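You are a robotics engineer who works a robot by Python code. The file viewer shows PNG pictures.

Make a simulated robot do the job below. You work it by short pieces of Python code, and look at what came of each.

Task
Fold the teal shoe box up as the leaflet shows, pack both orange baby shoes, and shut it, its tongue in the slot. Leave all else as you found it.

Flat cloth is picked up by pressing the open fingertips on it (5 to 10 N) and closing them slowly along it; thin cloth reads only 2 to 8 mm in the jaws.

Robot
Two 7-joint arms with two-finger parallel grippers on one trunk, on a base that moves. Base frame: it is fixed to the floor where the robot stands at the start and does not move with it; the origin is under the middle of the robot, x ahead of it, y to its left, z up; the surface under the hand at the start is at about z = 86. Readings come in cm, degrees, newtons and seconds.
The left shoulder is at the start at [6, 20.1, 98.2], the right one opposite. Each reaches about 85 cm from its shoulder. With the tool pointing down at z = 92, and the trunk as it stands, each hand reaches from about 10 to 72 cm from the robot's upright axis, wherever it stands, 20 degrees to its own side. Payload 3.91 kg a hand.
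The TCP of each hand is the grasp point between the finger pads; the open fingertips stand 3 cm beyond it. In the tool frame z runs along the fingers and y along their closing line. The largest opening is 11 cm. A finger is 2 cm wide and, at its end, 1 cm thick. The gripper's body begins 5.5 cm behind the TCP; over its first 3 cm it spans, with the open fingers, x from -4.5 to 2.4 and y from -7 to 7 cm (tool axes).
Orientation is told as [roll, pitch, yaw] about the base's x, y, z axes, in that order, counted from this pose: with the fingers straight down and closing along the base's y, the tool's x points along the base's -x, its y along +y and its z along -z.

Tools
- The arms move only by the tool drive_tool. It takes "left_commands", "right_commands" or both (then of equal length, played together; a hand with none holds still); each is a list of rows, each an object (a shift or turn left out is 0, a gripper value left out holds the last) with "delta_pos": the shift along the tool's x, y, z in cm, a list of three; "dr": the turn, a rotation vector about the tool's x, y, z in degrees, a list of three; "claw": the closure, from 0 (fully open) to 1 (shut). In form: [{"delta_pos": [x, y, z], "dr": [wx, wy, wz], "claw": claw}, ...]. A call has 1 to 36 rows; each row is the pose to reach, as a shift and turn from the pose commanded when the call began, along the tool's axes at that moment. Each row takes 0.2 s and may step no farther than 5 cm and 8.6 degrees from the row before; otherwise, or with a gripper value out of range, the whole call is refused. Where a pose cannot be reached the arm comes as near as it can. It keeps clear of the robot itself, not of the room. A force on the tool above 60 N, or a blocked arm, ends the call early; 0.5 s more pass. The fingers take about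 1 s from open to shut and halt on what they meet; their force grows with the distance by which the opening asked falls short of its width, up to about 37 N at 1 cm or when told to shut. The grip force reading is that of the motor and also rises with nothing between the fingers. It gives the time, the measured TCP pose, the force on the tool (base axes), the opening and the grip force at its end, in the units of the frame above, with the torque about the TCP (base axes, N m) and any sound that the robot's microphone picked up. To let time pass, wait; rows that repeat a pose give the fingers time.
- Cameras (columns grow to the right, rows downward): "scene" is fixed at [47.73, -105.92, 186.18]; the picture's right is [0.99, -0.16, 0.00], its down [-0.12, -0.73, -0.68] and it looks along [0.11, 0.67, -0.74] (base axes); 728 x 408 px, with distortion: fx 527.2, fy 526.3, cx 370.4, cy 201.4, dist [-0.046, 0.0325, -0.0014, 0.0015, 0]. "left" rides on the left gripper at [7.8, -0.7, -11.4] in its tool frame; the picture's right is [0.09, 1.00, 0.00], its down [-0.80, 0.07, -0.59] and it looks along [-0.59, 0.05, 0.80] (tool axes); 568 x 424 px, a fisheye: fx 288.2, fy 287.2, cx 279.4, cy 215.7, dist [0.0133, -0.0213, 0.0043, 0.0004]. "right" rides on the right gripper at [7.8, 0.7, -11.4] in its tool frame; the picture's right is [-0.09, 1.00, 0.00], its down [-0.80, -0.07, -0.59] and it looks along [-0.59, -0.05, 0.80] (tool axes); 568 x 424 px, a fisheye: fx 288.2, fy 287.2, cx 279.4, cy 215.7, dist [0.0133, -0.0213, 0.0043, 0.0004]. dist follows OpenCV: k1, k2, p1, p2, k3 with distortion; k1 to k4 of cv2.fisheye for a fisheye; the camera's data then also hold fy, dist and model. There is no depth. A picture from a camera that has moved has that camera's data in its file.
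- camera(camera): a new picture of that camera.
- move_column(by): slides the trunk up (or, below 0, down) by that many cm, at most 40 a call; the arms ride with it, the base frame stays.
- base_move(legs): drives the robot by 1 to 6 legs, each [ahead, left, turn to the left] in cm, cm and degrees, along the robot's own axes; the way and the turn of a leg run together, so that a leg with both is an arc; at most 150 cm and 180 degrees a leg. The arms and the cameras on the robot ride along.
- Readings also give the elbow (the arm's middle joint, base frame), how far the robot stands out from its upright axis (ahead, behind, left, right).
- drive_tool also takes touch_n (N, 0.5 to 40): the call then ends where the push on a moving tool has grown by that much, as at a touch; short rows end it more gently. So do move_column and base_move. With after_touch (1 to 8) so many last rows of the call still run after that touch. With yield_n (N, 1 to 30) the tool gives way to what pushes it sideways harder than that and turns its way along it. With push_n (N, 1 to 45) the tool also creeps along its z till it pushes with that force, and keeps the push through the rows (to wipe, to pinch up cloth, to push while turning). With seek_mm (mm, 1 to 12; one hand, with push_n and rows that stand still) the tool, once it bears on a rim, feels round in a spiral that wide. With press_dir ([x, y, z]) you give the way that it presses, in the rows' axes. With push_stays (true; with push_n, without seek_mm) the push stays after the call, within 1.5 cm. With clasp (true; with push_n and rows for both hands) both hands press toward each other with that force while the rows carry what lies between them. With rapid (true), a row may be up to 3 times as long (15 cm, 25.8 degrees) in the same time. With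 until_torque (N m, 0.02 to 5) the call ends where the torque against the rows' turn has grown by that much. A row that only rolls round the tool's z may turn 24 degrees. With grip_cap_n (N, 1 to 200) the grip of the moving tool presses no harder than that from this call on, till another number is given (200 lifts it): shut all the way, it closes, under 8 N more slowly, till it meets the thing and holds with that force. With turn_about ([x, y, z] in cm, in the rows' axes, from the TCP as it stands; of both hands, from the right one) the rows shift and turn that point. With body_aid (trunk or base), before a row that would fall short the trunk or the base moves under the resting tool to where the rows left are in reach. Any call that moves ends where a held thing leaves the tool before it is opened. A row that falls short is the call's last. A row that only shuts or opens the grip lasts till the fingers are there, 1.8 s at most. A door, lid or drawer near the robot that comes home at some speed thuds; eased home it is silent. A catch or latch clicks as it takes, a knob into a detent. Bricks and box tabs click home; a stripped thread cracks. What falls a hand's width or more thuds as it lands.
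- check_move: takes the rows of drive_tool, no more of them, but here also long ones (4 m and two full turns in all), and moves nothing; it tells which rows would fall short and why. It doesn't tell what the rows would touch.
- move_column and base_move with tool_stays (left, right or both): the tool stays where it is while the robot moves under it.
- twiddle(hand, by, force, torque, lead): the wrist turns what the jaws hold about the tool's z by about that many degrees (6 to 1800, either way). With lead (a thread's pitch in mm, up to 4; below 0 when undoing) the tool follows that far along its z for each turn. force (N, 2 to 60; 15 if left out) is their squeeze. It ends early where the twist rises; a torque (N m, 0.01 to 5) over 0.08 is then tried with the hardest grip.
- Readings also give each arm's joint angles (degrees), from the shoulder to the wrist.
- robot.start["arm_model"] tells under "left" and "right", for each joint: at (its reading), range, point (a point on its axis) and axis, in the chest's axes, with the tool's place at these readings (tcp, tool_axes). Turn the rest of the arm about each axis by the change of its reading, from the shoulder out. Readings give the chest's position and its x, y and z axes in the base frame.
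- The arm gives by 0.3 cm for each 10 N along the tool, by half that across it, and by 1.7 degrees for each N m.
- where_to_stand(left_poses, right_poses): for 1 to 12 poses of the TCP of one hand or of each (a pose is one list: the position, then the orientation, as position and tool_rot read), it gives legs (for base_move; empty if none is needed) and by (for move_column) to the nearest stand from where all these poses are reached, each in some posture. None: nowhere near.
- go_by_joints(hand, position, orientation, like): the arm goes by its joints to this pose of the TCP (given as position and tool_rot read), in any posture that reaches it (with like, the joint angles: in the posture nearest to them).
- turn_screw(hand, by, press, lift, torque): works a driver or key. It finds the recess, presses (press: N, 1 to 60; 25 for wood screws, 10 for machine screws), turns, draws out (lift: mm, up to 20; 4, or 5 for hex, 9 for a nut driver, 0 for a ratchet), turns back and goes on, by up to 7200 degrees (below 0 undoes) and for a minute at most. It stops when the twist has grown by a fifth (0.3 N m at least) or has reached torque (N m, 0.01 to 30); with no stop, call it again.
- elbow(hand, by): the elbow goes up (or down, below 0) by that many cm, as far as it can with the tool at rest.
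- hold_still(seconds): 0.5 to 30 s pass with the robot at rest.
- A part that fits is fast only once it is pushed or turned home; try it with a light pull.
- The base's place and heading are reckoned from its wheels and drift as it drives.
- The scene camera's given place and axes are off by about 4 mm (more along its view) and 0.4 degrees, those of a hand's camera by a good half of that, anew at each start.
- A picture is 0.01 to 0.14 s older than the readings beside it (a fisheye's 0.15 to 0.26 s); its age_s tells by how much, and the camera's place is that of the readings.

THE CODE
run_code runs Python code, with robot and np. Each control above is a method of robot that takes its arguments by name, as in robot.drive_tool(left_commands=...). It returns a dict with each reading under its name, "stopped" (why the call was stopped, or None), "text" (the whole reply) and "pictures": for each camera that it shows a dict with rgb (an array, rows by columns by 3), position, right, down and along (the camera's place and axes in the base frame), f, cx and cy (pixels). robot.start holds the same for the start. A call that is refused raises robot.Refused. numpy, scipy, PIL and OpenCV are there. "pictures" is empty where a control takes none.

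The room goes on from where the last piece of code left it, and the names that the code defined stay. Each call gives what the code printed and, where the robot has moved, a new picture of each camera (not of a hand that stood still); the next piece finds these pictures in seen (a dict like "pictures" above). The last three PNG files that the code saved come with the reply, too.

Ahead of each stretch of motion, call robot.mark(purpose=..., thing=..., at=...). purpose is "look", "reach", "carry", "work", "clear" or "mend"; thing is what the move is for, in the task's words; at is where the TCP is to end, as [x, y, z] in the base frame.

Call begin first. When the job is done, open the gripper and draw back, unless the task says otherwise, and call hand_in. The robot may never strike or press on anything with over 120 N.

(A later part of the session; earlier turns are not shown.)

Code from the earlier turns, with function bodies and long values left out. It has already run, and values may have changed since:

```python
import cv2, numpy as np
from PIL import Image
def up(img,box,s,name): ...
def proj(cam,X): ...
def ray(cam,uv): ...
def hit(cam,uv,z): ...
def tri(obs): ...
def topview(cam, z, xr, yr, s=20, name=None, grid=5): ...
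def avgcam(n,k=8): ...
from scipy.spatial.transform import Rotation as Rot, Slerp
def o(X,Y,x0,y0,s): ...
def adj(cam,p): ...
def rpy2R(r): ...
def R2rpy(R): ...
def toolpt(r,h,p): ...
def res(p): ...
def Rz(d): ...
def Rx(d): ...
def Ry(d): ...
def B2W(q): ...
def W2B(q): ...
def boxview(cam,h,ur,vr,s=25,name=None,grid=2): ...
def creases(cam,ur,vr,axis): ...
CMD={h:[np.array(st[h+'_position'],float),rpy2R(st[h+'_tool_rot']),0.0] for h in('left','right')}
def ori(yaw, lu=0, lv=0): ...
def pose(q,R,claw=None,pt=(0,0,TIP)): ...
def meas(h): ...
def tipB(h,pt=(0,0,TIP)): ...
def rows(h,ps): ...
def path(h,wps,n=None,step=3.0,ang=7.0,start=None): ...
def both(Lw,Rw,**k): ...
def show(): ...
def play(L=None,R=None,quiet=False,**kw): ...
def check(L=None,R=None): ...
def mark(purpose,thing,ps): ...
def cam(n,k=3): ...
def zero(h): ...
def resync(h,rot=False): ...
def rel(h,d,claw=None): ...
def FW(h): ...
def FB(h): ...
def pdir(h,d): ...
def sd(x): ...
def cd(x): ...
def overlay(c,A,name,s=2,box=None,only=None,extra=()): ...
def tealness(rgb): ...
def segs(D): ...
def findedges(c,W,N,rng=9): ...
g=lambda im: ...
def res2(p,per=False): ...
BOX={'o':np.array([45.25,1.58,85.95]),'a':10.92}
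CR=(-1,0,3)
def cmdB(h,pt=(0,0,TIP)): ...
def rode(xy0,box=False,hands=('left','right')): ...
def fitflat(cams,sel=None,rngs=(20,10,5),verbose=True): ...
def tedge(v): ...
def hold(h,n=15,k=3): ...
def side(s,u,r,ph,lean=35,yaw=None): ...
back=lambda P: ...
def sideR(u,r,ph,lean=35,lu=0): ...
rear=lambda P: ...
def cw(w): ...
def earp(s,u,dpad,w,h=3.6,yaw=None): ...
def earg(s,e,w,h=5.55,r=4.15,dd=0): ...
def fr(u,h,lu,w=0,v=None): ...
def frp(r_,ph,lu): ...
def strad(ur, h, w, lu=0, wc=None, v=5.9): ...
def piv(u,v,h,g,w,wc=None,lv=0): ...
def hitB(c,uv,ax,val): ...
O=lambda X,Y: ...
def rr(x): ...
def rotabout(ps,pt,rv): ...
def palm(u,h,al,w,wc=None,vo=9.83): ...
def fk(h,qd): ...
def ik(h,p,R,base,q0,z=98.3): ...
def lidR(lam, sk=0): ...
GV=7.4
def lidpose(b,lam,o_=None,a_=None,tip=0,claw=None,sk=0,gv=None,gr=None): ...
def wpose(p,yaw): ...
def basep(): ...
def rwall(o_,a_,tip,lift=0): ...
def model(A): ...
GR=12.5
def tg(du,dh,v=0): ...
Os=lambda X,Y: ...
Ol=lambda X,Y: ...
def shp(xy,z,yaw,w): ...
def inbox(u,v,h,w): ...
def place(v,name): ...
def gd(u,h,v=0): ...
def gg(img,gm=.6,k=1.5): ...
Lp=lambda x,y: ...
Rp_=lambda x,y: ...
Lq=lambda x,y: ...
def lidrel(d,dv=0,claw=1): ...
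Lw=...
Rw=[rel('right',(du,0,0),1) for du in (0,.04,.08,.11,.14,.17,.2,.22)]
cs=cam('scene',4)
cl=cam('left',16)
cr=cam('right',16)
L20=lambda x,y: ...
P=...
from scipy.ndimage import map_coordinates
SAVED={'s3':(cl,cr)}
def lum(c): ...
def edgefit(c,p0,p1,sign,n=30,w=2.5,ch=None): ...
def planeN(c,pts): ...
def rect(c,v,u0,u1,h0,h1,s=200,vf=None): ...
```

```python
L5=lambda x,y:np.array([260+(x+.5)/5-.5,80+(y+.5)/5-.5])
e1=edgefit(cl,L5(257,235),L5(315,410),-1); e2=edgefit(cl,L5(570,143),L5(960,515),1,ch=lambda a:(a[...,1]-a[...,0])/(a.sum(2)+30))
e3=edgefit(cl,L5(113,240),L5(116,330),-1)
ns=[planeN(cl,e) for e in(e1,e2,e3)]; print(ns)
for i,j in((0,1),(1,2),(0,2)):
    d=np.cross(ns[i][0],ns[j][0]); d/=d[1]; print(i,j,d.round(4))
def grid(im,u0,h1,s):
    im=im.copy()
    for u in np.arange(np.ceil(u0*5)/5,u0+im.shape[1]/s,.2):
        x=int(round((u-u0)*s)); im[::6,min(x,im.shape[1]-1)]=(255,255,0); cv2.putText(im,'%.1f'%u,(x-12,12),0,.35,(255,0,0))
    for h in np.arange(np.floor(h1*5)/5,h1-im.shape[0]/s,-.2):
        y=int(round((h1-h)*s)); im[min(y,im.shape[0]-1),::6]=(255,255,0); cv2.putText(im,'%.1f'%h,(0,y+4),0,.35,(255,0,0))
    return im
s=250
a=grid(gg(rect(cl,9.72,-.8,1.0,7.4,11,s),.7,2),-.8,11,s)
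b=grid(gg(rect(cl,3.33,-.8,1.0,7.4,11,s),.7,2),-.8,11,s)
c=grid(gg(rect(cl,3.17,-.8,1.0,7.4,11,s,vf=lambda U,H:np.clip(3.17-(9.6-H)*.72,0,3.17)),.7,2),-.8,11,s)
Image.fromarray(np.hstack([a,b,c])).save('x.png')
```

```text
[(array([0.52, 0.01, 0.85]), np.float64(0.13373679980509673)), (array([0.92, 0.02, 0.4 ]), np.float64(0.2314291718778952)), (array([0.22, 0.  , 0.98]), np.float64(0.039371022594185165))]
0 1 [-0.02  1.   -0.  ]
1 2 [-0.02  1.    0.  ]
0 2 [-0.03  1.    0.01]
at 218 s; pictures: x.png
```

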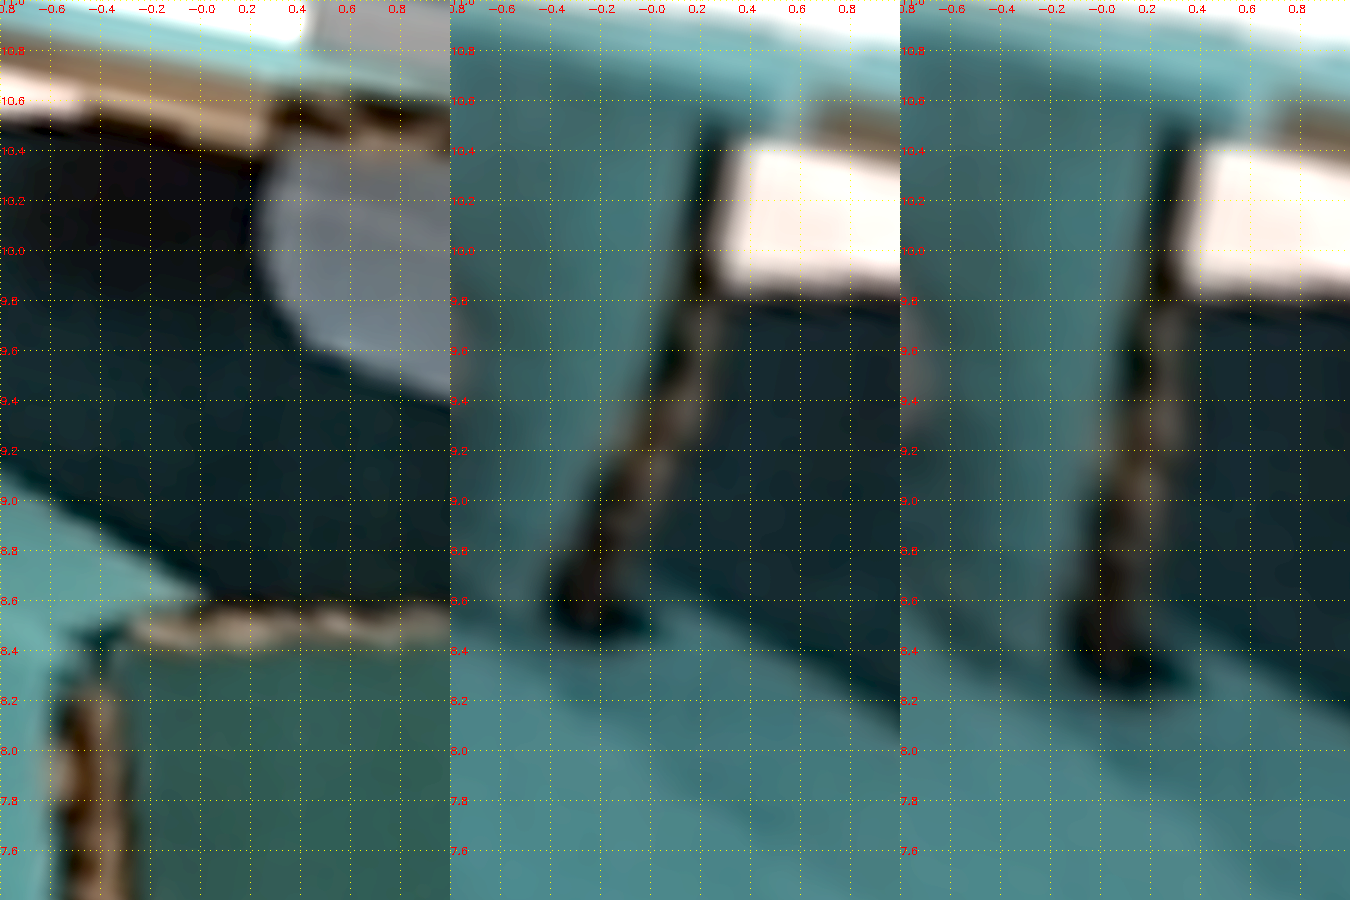

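```python
c0=CMD['left'][0]+CMD['left'][1]@np.array([14.63-GR,0,3+GV]); Lc=[CMD['left'][0].copy(),CMD['left'][1].copy(),1]
vax=Rz(BOX['a'])@[0,1,0]
def lidm(dp,du,dh):
    Q=Rot.from_rotvec(np.radians(dp)*vax).as_matrix()
    return [c0+Q@(Lc[0]-c0)+Rz(BOX['a'])@np.array([du,0,dh]),Q@Lc[1],1]
hinge=lambda p:W2B(p[0]+p[1]@np.array([-GR,0,3+GV]))
print(hinge(Lc),hinge(lidm(2,0,0)))
assert hinge(lidm(2,0,0))[2]<hinge(Lc)[2]
Lw=[lidm(*a) for a in ((.7,-.04,0),(1.4,-.08,0),(2.0,-.12,-.03),(2.0,-.14,-.15),(1.8,-.16,-.3),(1.6,-.18,-.45),(1.4,-.2,-.6),(1.1,-.22,-.75),(.8,-.24,-.9),(.8,-.24,-.9))]
Rw=[rel('right',(du,0,dh),1) for du,dh in ((0,0),(0,0),(0,0),(-.02,0),(-.04,0),(-.07,0),(-.1,0),(-.12,0),(-.15,0),(-.15,0))]
mark('work','press the tongue into the slot',Lw[-1])
r=play(L=Lw,R=Rw,touch_n=28)
print(tipB('right',CR), tipB('left',(14.63-GR,0,3+GV)))
cl=cam('left',8); cr=cam('right',8); cs=cam('scene',4); SAVED['s4']=(cl,cr)
up(gg(cl['rgb'],.7,2.0),(275,90,335,140),20,'l.png')
up(gg(cr['rgb']),(215,150,350,230),10,'r.png')
up(g(cs['rgb']),(210,90,340,210),8,'s.png')
```

```text
[15.25  0.08  8.61] [15.17  0.08  8.1 ]
t 220.3 stopped: stopped in row 10 (left hand): the force on the tool changed by as much as was asked; the commanded pose now lies on the row's line, as far along as the tool got {'stopped in row 10 (left hand)': "the force on the tool changed by as much as was asked; the commanded pose now lies on the row's line, as far along as the tool got"}
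  l tipB [ 2.64  7.42 10.15] rot [-90.6, 7.5, 14.5] F [ 1.07 -0.27  4.8 ] M [0.12 0.05 0.02] w 0.16 err [ 0.02 -0.01  0.07]
  r tipB [-0.72 -0.06  8.42] rot [0.0, -25.0, 14.0] F [-0.7   0.07  0.2 ] M [-0.   -0.01 -0.01] w 0.0 err [0. 0. 0.]
[ 0.19 -0.06  8.84] [ 0.6   0.   10.51]
at 220 s; pictures: scene, l.png, r.png, s.png
```

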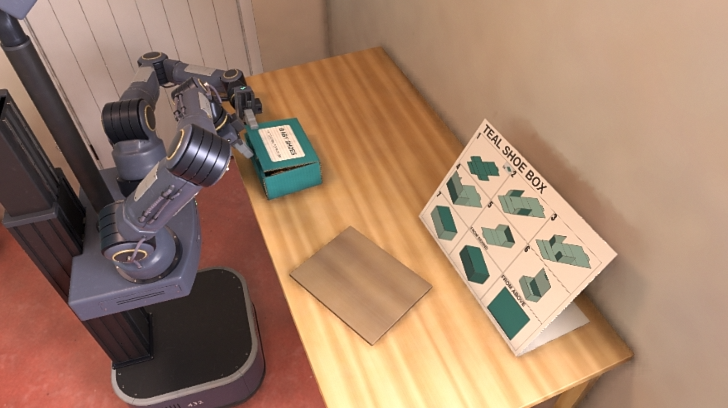

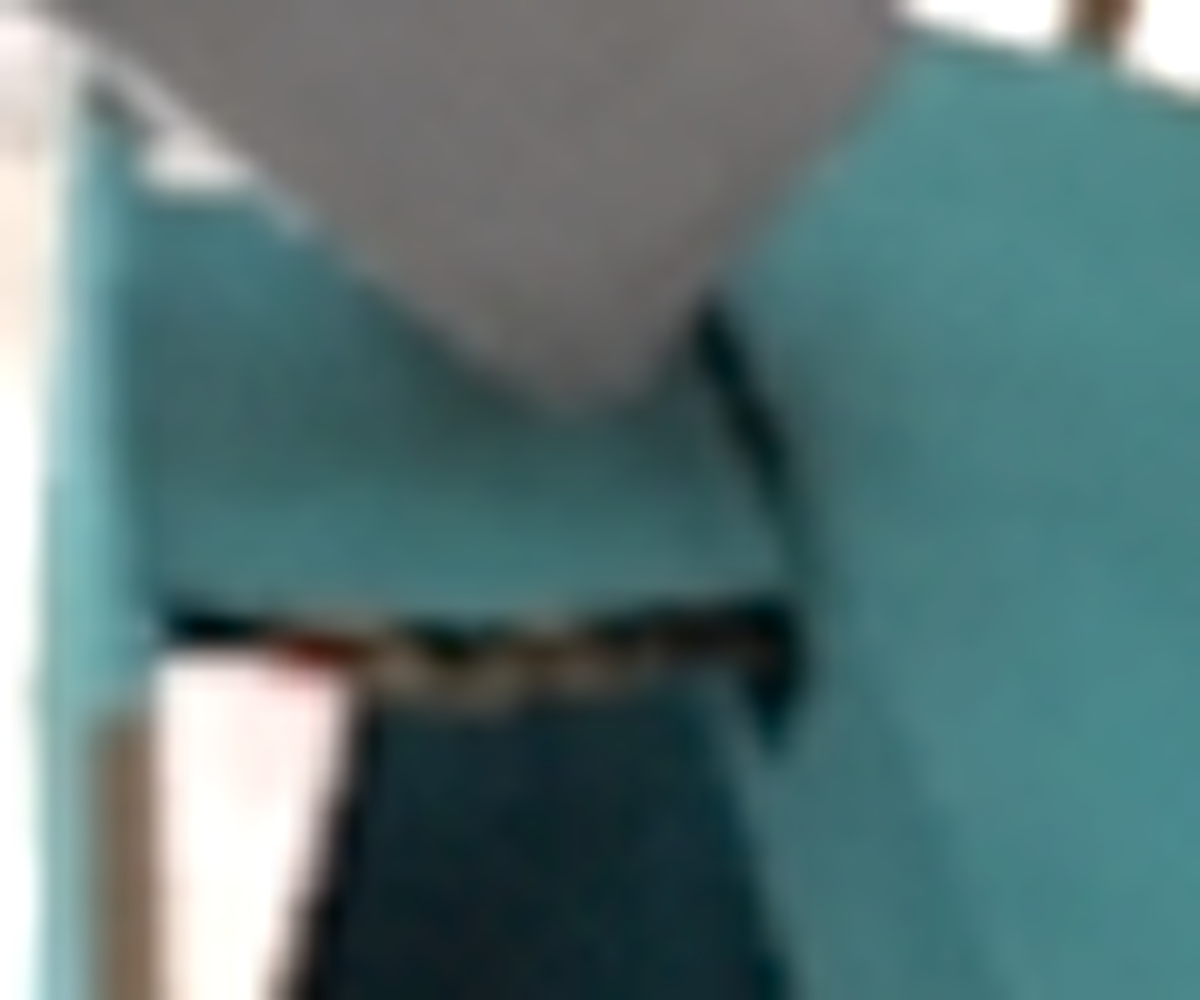

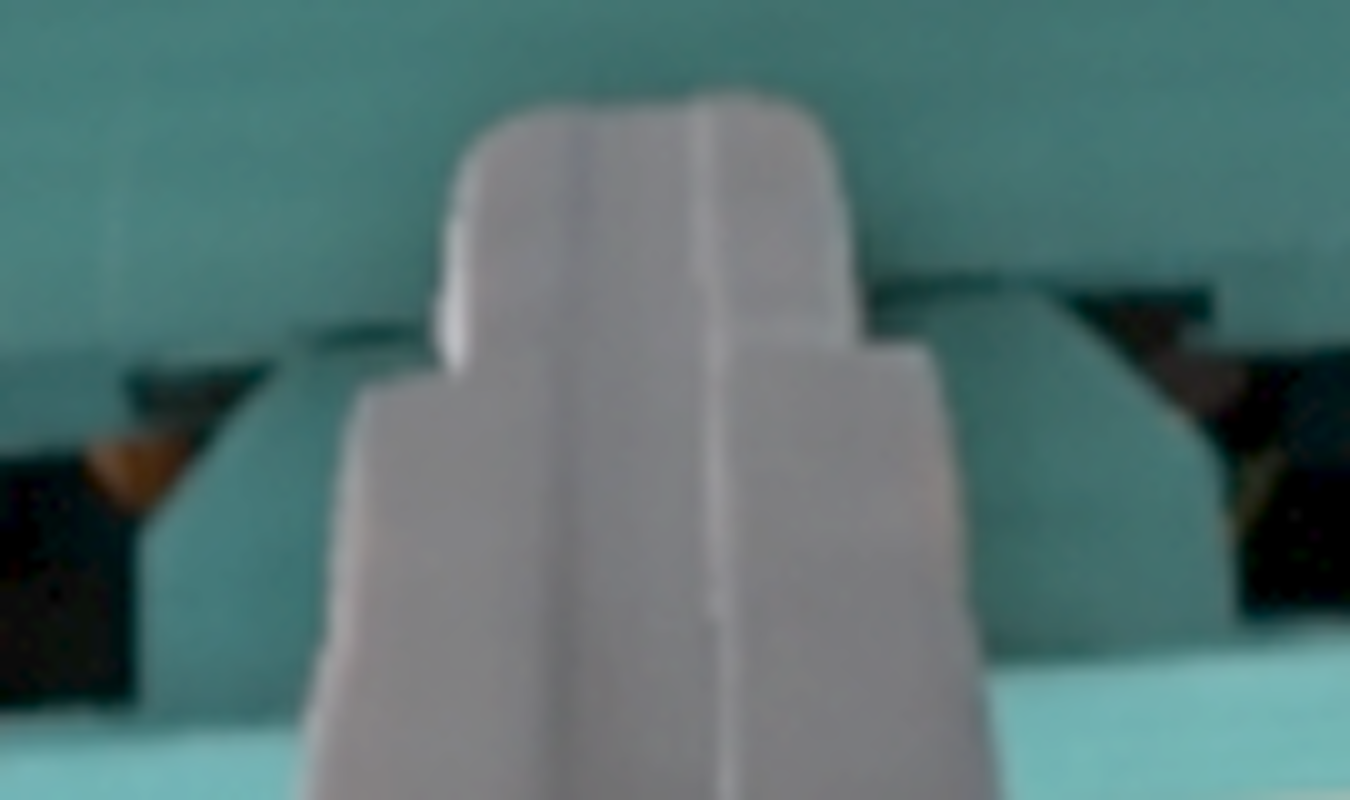

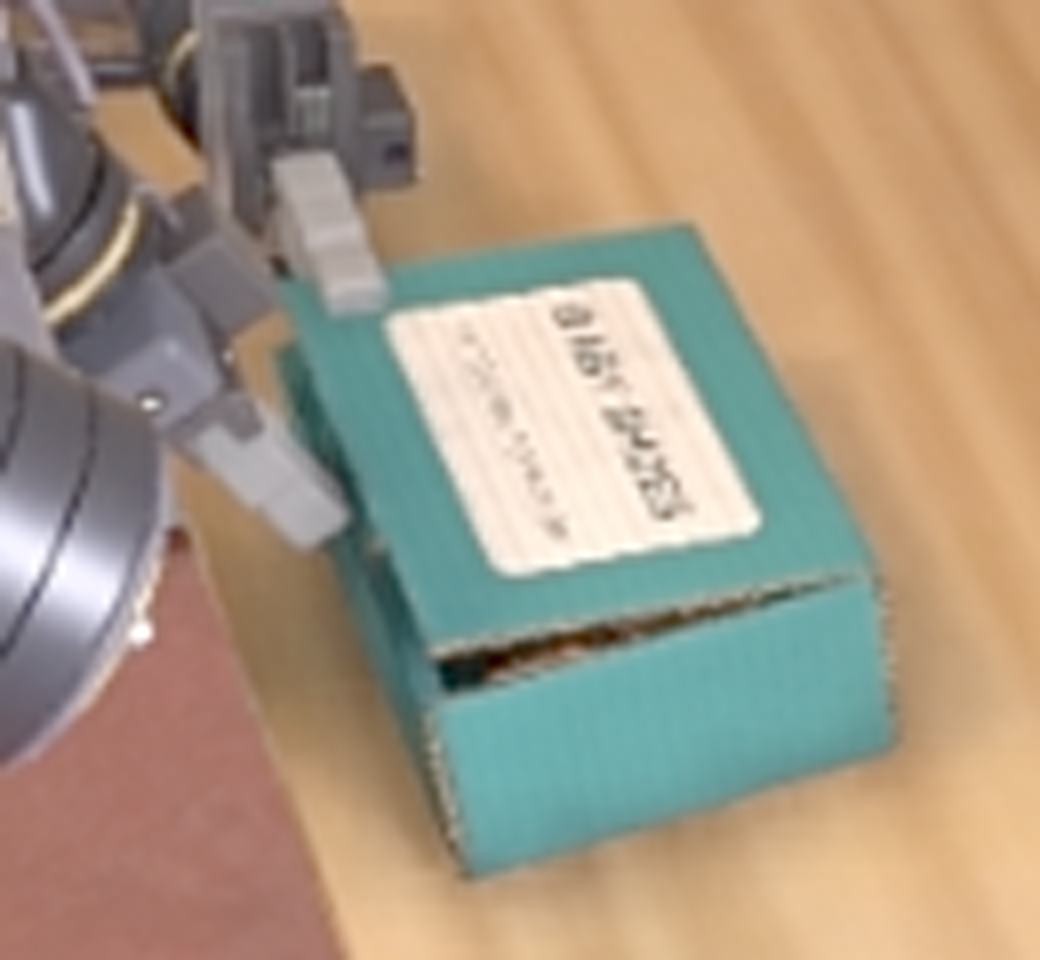

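```python
up(gg(cr['rgb'],.7,1.8),(370,140,510,260),8,'r.png')
up(gg(cl['rgb'],.7,1.8),(230,150,370,270),8,'l.png')
s=160
a=grid(gg(rect(cl,9.7,-.8,5.0,7.4,11.6,s),.7,2),-.8,11.6,s); Image.fromarray(a).save('x.png')
```

```text
at 220 s; pictures: r.png, l.png, x.png
```

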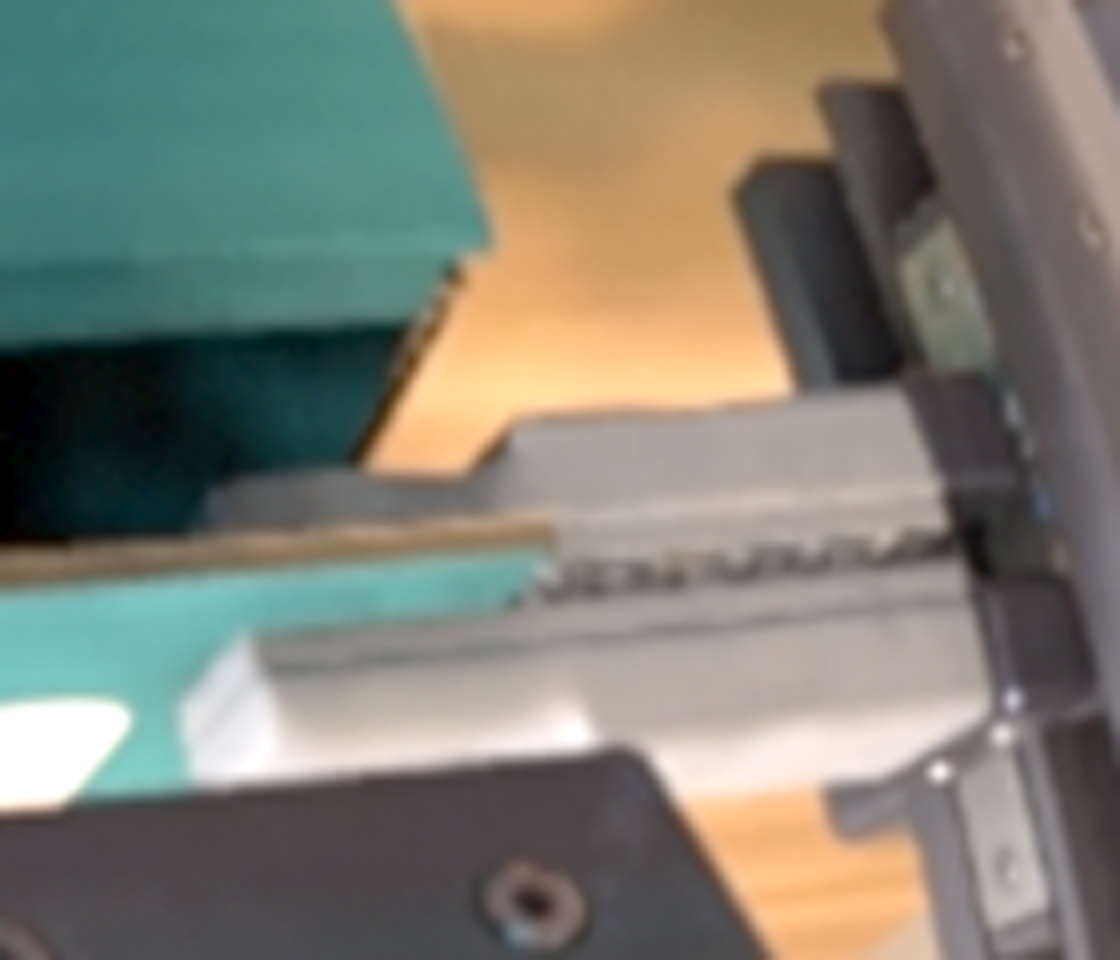

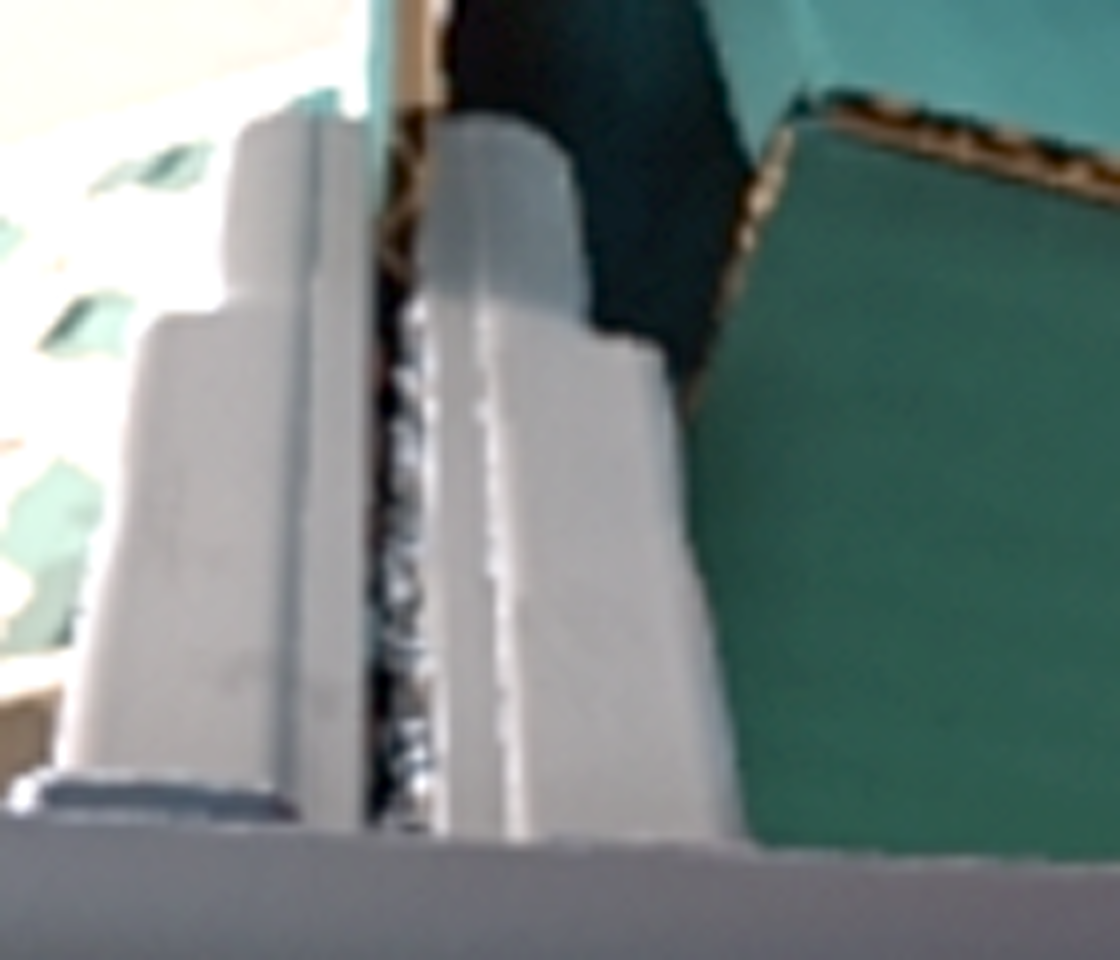

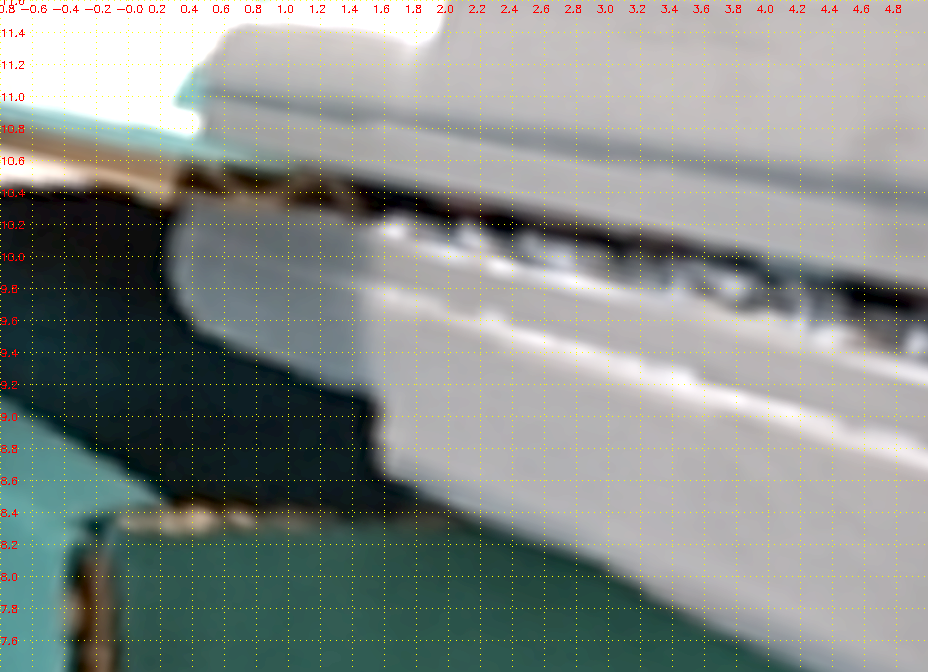

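```python
W=[pose((-.35,0,10.2),ori(0,-24,0),1,CR),pose((.3,0,11.75),ori(0,-19,0),1,CR),pose((2.0,0,12.05),ori(0,-14,0),1,CR),pose((3.2,0,11.4),ori(0,-10,0),1,CR)]
Rp=path('right',W,step=1.2); print(len(Rp)); check(None,Rp)
mark('reach','lid of the teal shoe box',W[-1])
r=play(R=Rp)
if not r['stopped']:
    mark('work','hold the lid down',CMD['right'])
    r=play(R=[list(CMD['right'])]*3,push_n=3,push_stays=True,press_dir=pdir('right',(0,0,-1)))
CF=(1,0,3); print(tipB('right',CF), tipB('left',(14.63-GR,0,3+GV)))
cl=cam('left',4); cs=cam('scene',4)
up(gg(cl['rgb'],.7,1.6),(220,50,380,220),6,'l.png')
up(g(cs['rgb']),(200,60,350,210),6,'s.png')
```

```text
6
every row is in reach
t 222.0 stopped: None {}
  l tipB [ 2.66  7.44 10.15] rot [-90.7, 7.6, 14.4] F [2.01 0.22 4.4 ] M [0.09 0.02 0.03] w 0.16 err [0.04 0.02 0.06]
  r tipB [ 2.33  0.03 11.28] rot [-0.2, -9.6, 14.1] F [-0.17 -0.68 -1.  ] M [-0.02 -0.    0.01] w 0.0 err [0.14 0.04 0.06]
t 223.1 stopped: None {'left_mean force': [1.29, 0.26, 3.97], 'right_mean force': [-0.08, -0.05, -0.08], 'right_still pressing with': 3}
  l tipB [ 2.65  7.44 10.15] rot [-90.7, 7.6, 14.4] F [ 1.31 -0.06  3.97] M [ 0.08  0.1  -0.01] w 0.16 err [0.03 0.01 0.06]
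  r tipB [ 2.21 -0.01 10.9 ] rot [-0.2, -9.8, 14.2] F [-0.09 -0.03 -0.08] M [0.   0.   0.02] w 0.0 err [0. 0. 0.]
[ 1.23 -0.01 10.73] [ 0.6   0.02 10.52]
at 223 s; pictures: scene, right, l.png, s.png
```

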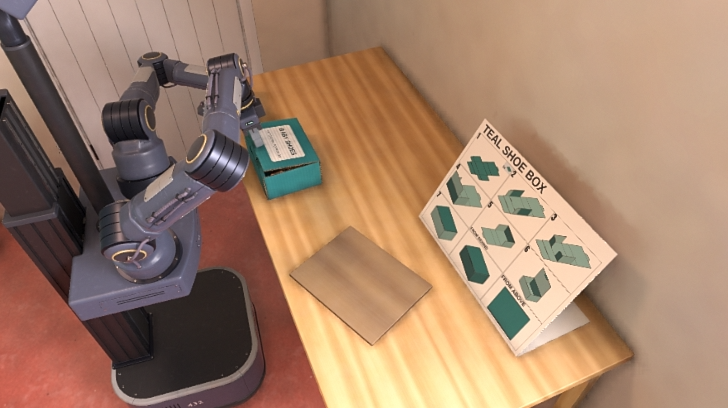

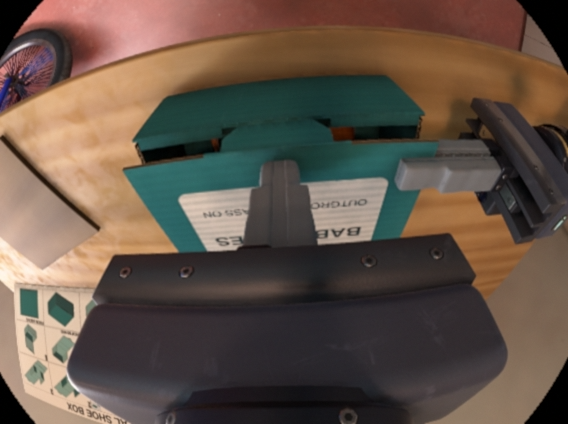

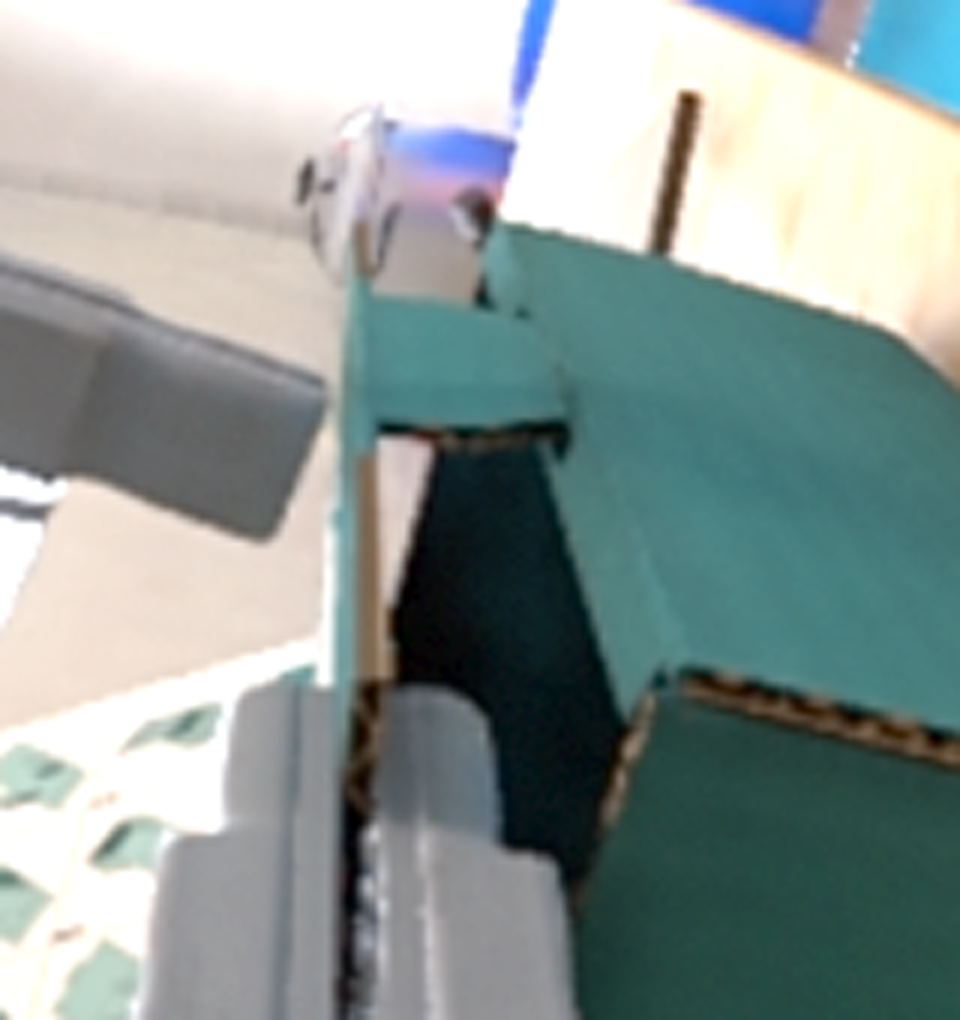

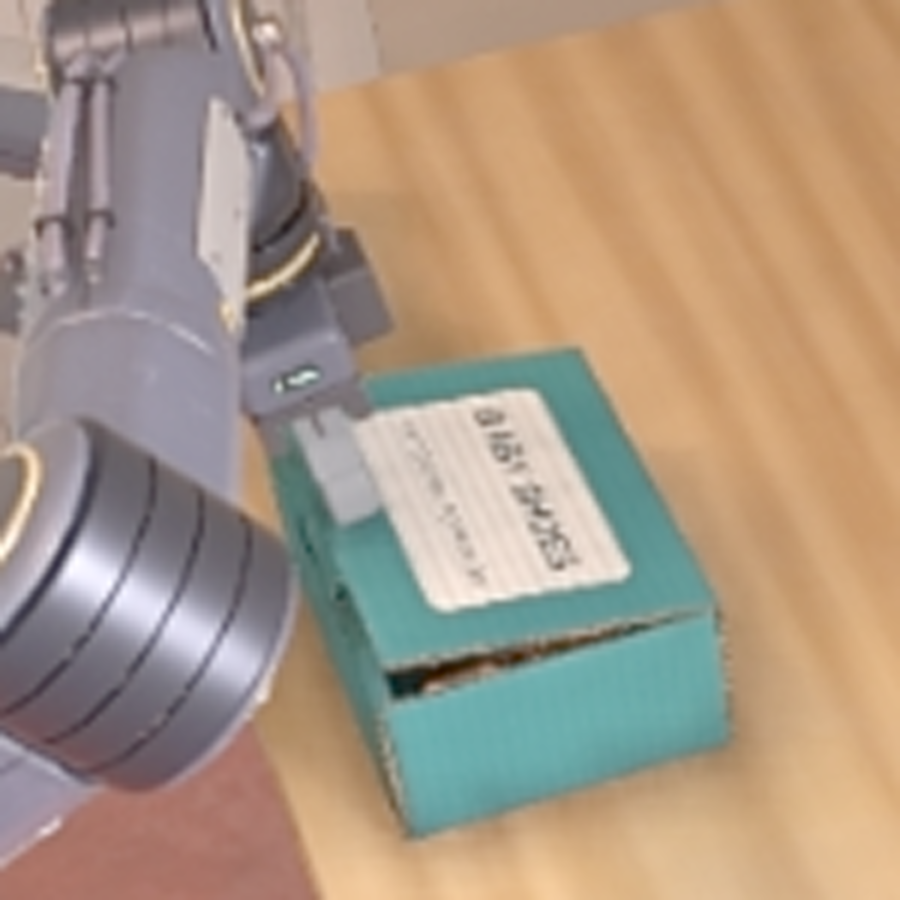

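```python
mark('work','hold the lid down',CMD['right'])
r=play(R=[list(CMD['right'])]*4,push_n=3.5,push_stays=True,press_dir=pdir('right',(0,0,-1)))
print(tipB('right',CF))
if FB('right')[2]>1.0:
    c=cw(.6)
    Lw=[rel('left',d,c) for d in ((0,0,.05),(0,0,.12),(0,0,.25),(0,.1,.3),(0,.7,.25),(0,1.8,-.05),(0,3.6,-.25),(0,5.5,-.25))]
    mark('clear','lid of the teal shoe box',Lw[-1])
    r=play(L=Lw)
print(tipB('right',CF))
cl=cam('left',4); cs=cam('scene',4); cr=cam('right',4)
up(gg(cl['rgb'],.7,1.6),(220,30,380,200),6,'l.png')
up(gg(cr['rgb'],.7,1.6),(110,50,450,220),4,'r.png')
up(g(cs['rgb']),(200,60,350,210),6,'s.png')
```

```text
t 224.2 stopped: None {'left_mean force': [1.38, -0.56, 4.13], 'right_mean force': [0.09, -0.09, 1.7], 'right_still pressing with': 3.5}
  l tipB [ 2.63  7.37 10.13] rot [-90.3, 7.5, 14.4] F [ 1.2  -0.88  4.13] M [ 0.25  0.03 -0.04] w 0.16 err [ 0.01 -0.06  0.06]
  r tipB [ 2.12  0.   10.65] rot [-0.2, -9.8, 14.1] F [ 0.07 -0.11  1.7 ] M [ 0.   -0.03 -0.03] w 0.0 err [-0.    0.01  0.12]
[ 1.14 -0.   10.48]
t 227.1 stopped: None {'right_still pressing with': 3.5}
  l tipB [ 2.74 12.87  9.78] rot [-90.8, 7.4, 14.4] F [-1.29  1.04 -0.7 ] M [-0.02 -0.01  0.  ] w 0.55 err [ 0.12 -0.06 -0.06]
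  r tipB [ 2.27 -0.11 10.31] rot [-0.1, -9.7, 14.1] F [-0.58 -0.27  0.6 ] M [0.02 0.01 0.02] w 0.0 err [ 0.15 -0.11 -0.22]
[ 1.29 -0.12 10.14]
at 227 s; pictures: scene, right, left, l.png, r.png, s.png
```

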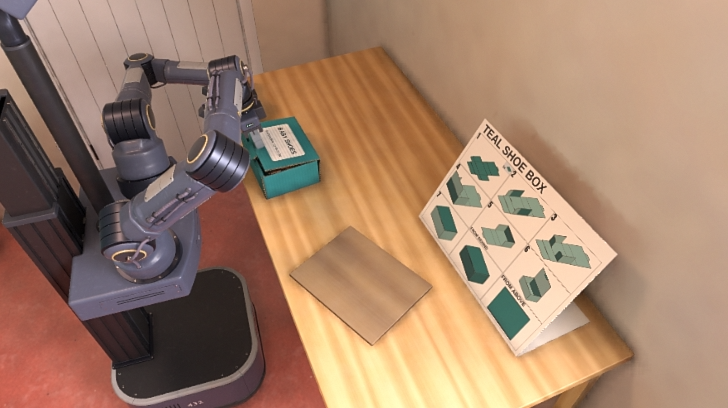

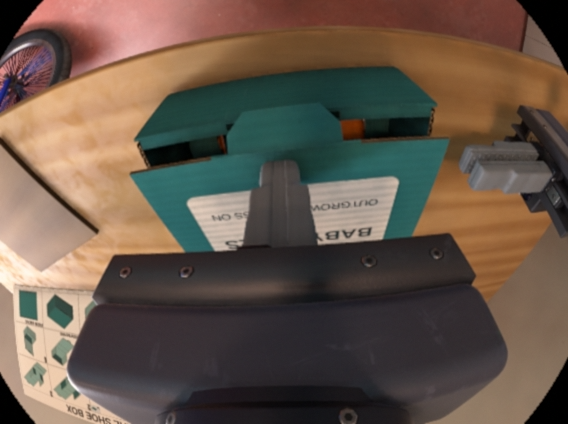

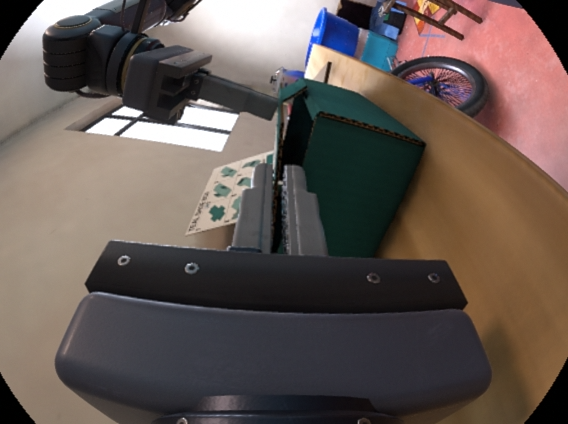

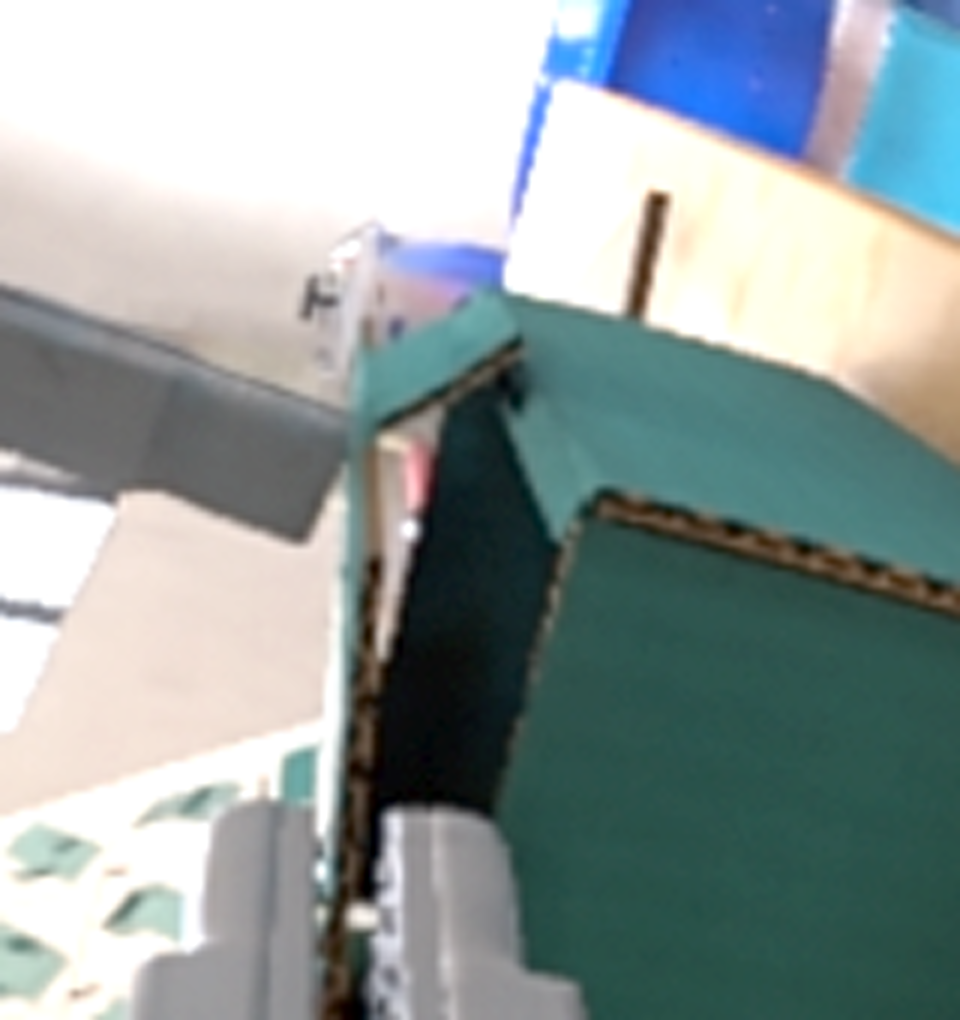

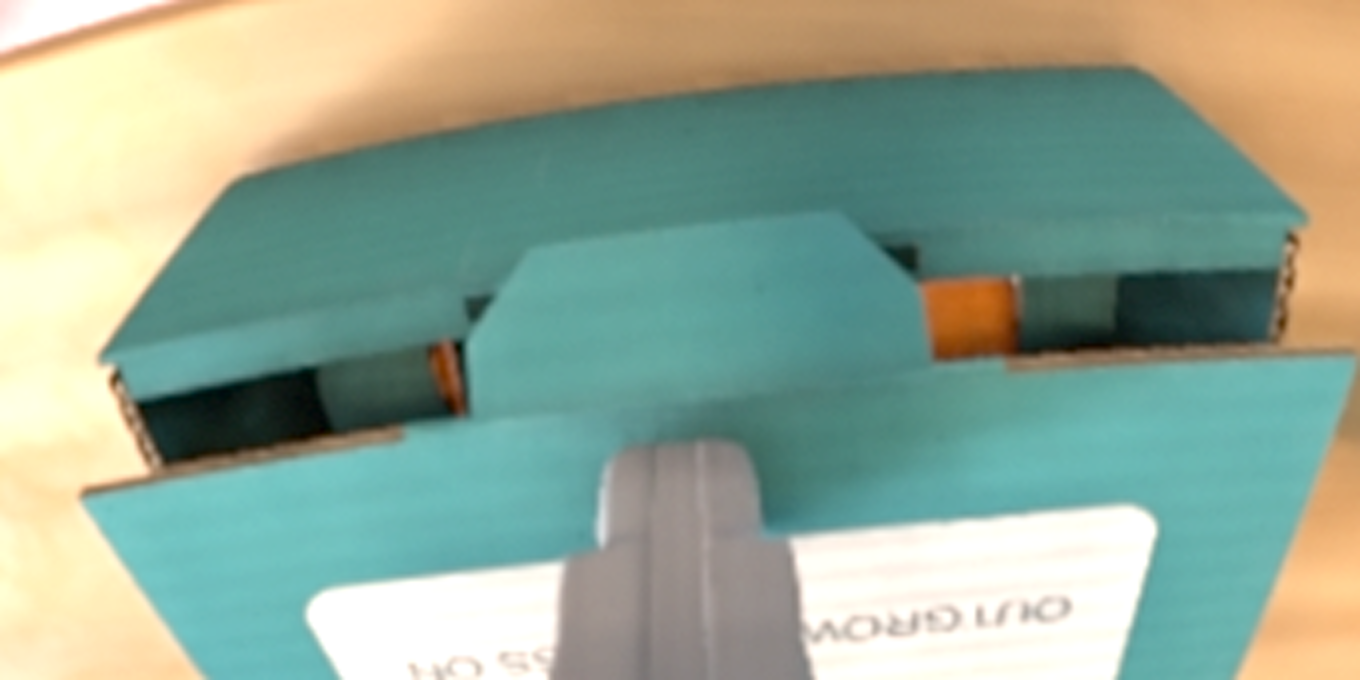

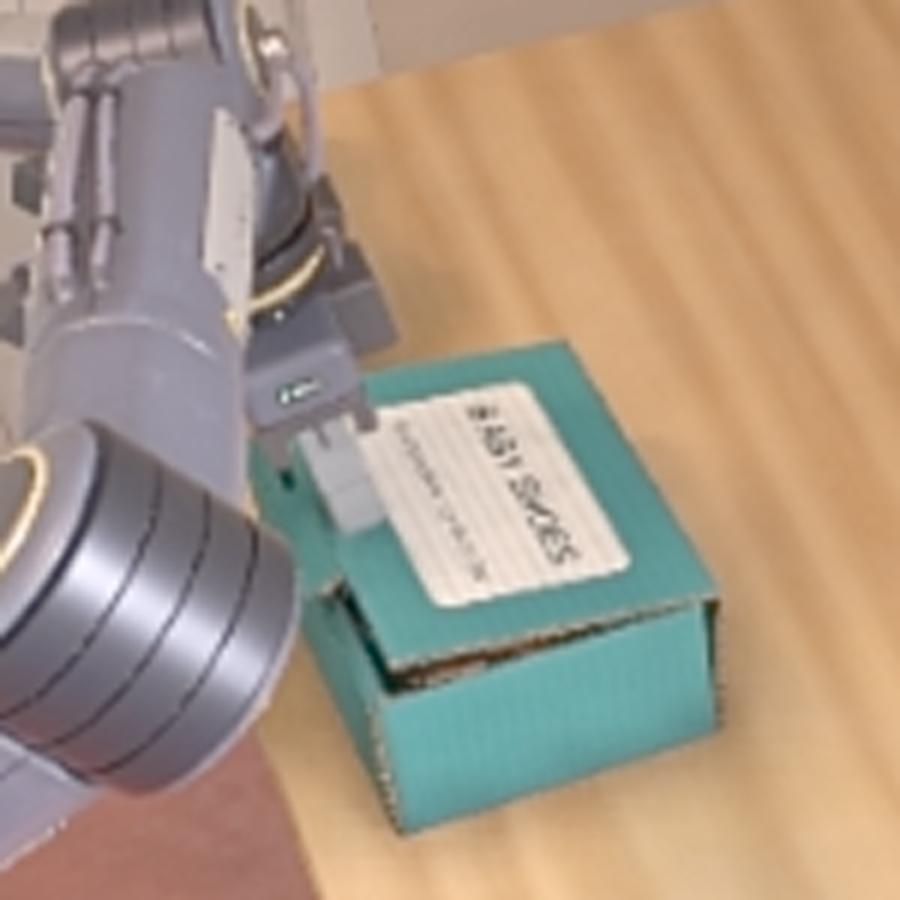

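```python
CMD['right'][:2]=meas('right'); h0=tipB('right',CF)[2]
Rw=[rel('right',(.03,0,.7),1),rel('right',(.1,0,1.4),1)]
mark('mend','let the lid rise to set its tongue anew',Rw[-1])
r=play(R=Rw); CMD['right'][:2]=meas('right')
print(tipB('right',CF))
cl=cam('left',6); cs=cam('scene',6); cr=cam('right',6)
up(gg(cl['rgb'],.7,1.6),(240,50,440,260),5,'l.png')
up(gg(cr['rgb'],.7,1.6),(110,50,470,220),4,'r.png')
up(g(cs['rgb']),(230,100,340,210),9,'s.png')
```

```text
t 227.9 stopped: None {}
  l tipB [ 2.72 12.91  9.81] rot [-90.8, 7.4, 14.4] F [-0.22  0.78 -0.6 ] M [0.   0.01 0.  ] w 0.55 err [ 0.1  -0.02 -0.03]
  r tipB [ 2.25  0.09 11.63] rot [-0.1, -9.7, 14.1] F [ 0.51 -0.02  0.7 ] M [-0.   -0.02  0.  ] w 0.0 err [-0.12  0.2  -0.08]
[ 1.26  0.08 11.46]
at 228 s; pictures: scene, right, l.png, r.png, s.png
```

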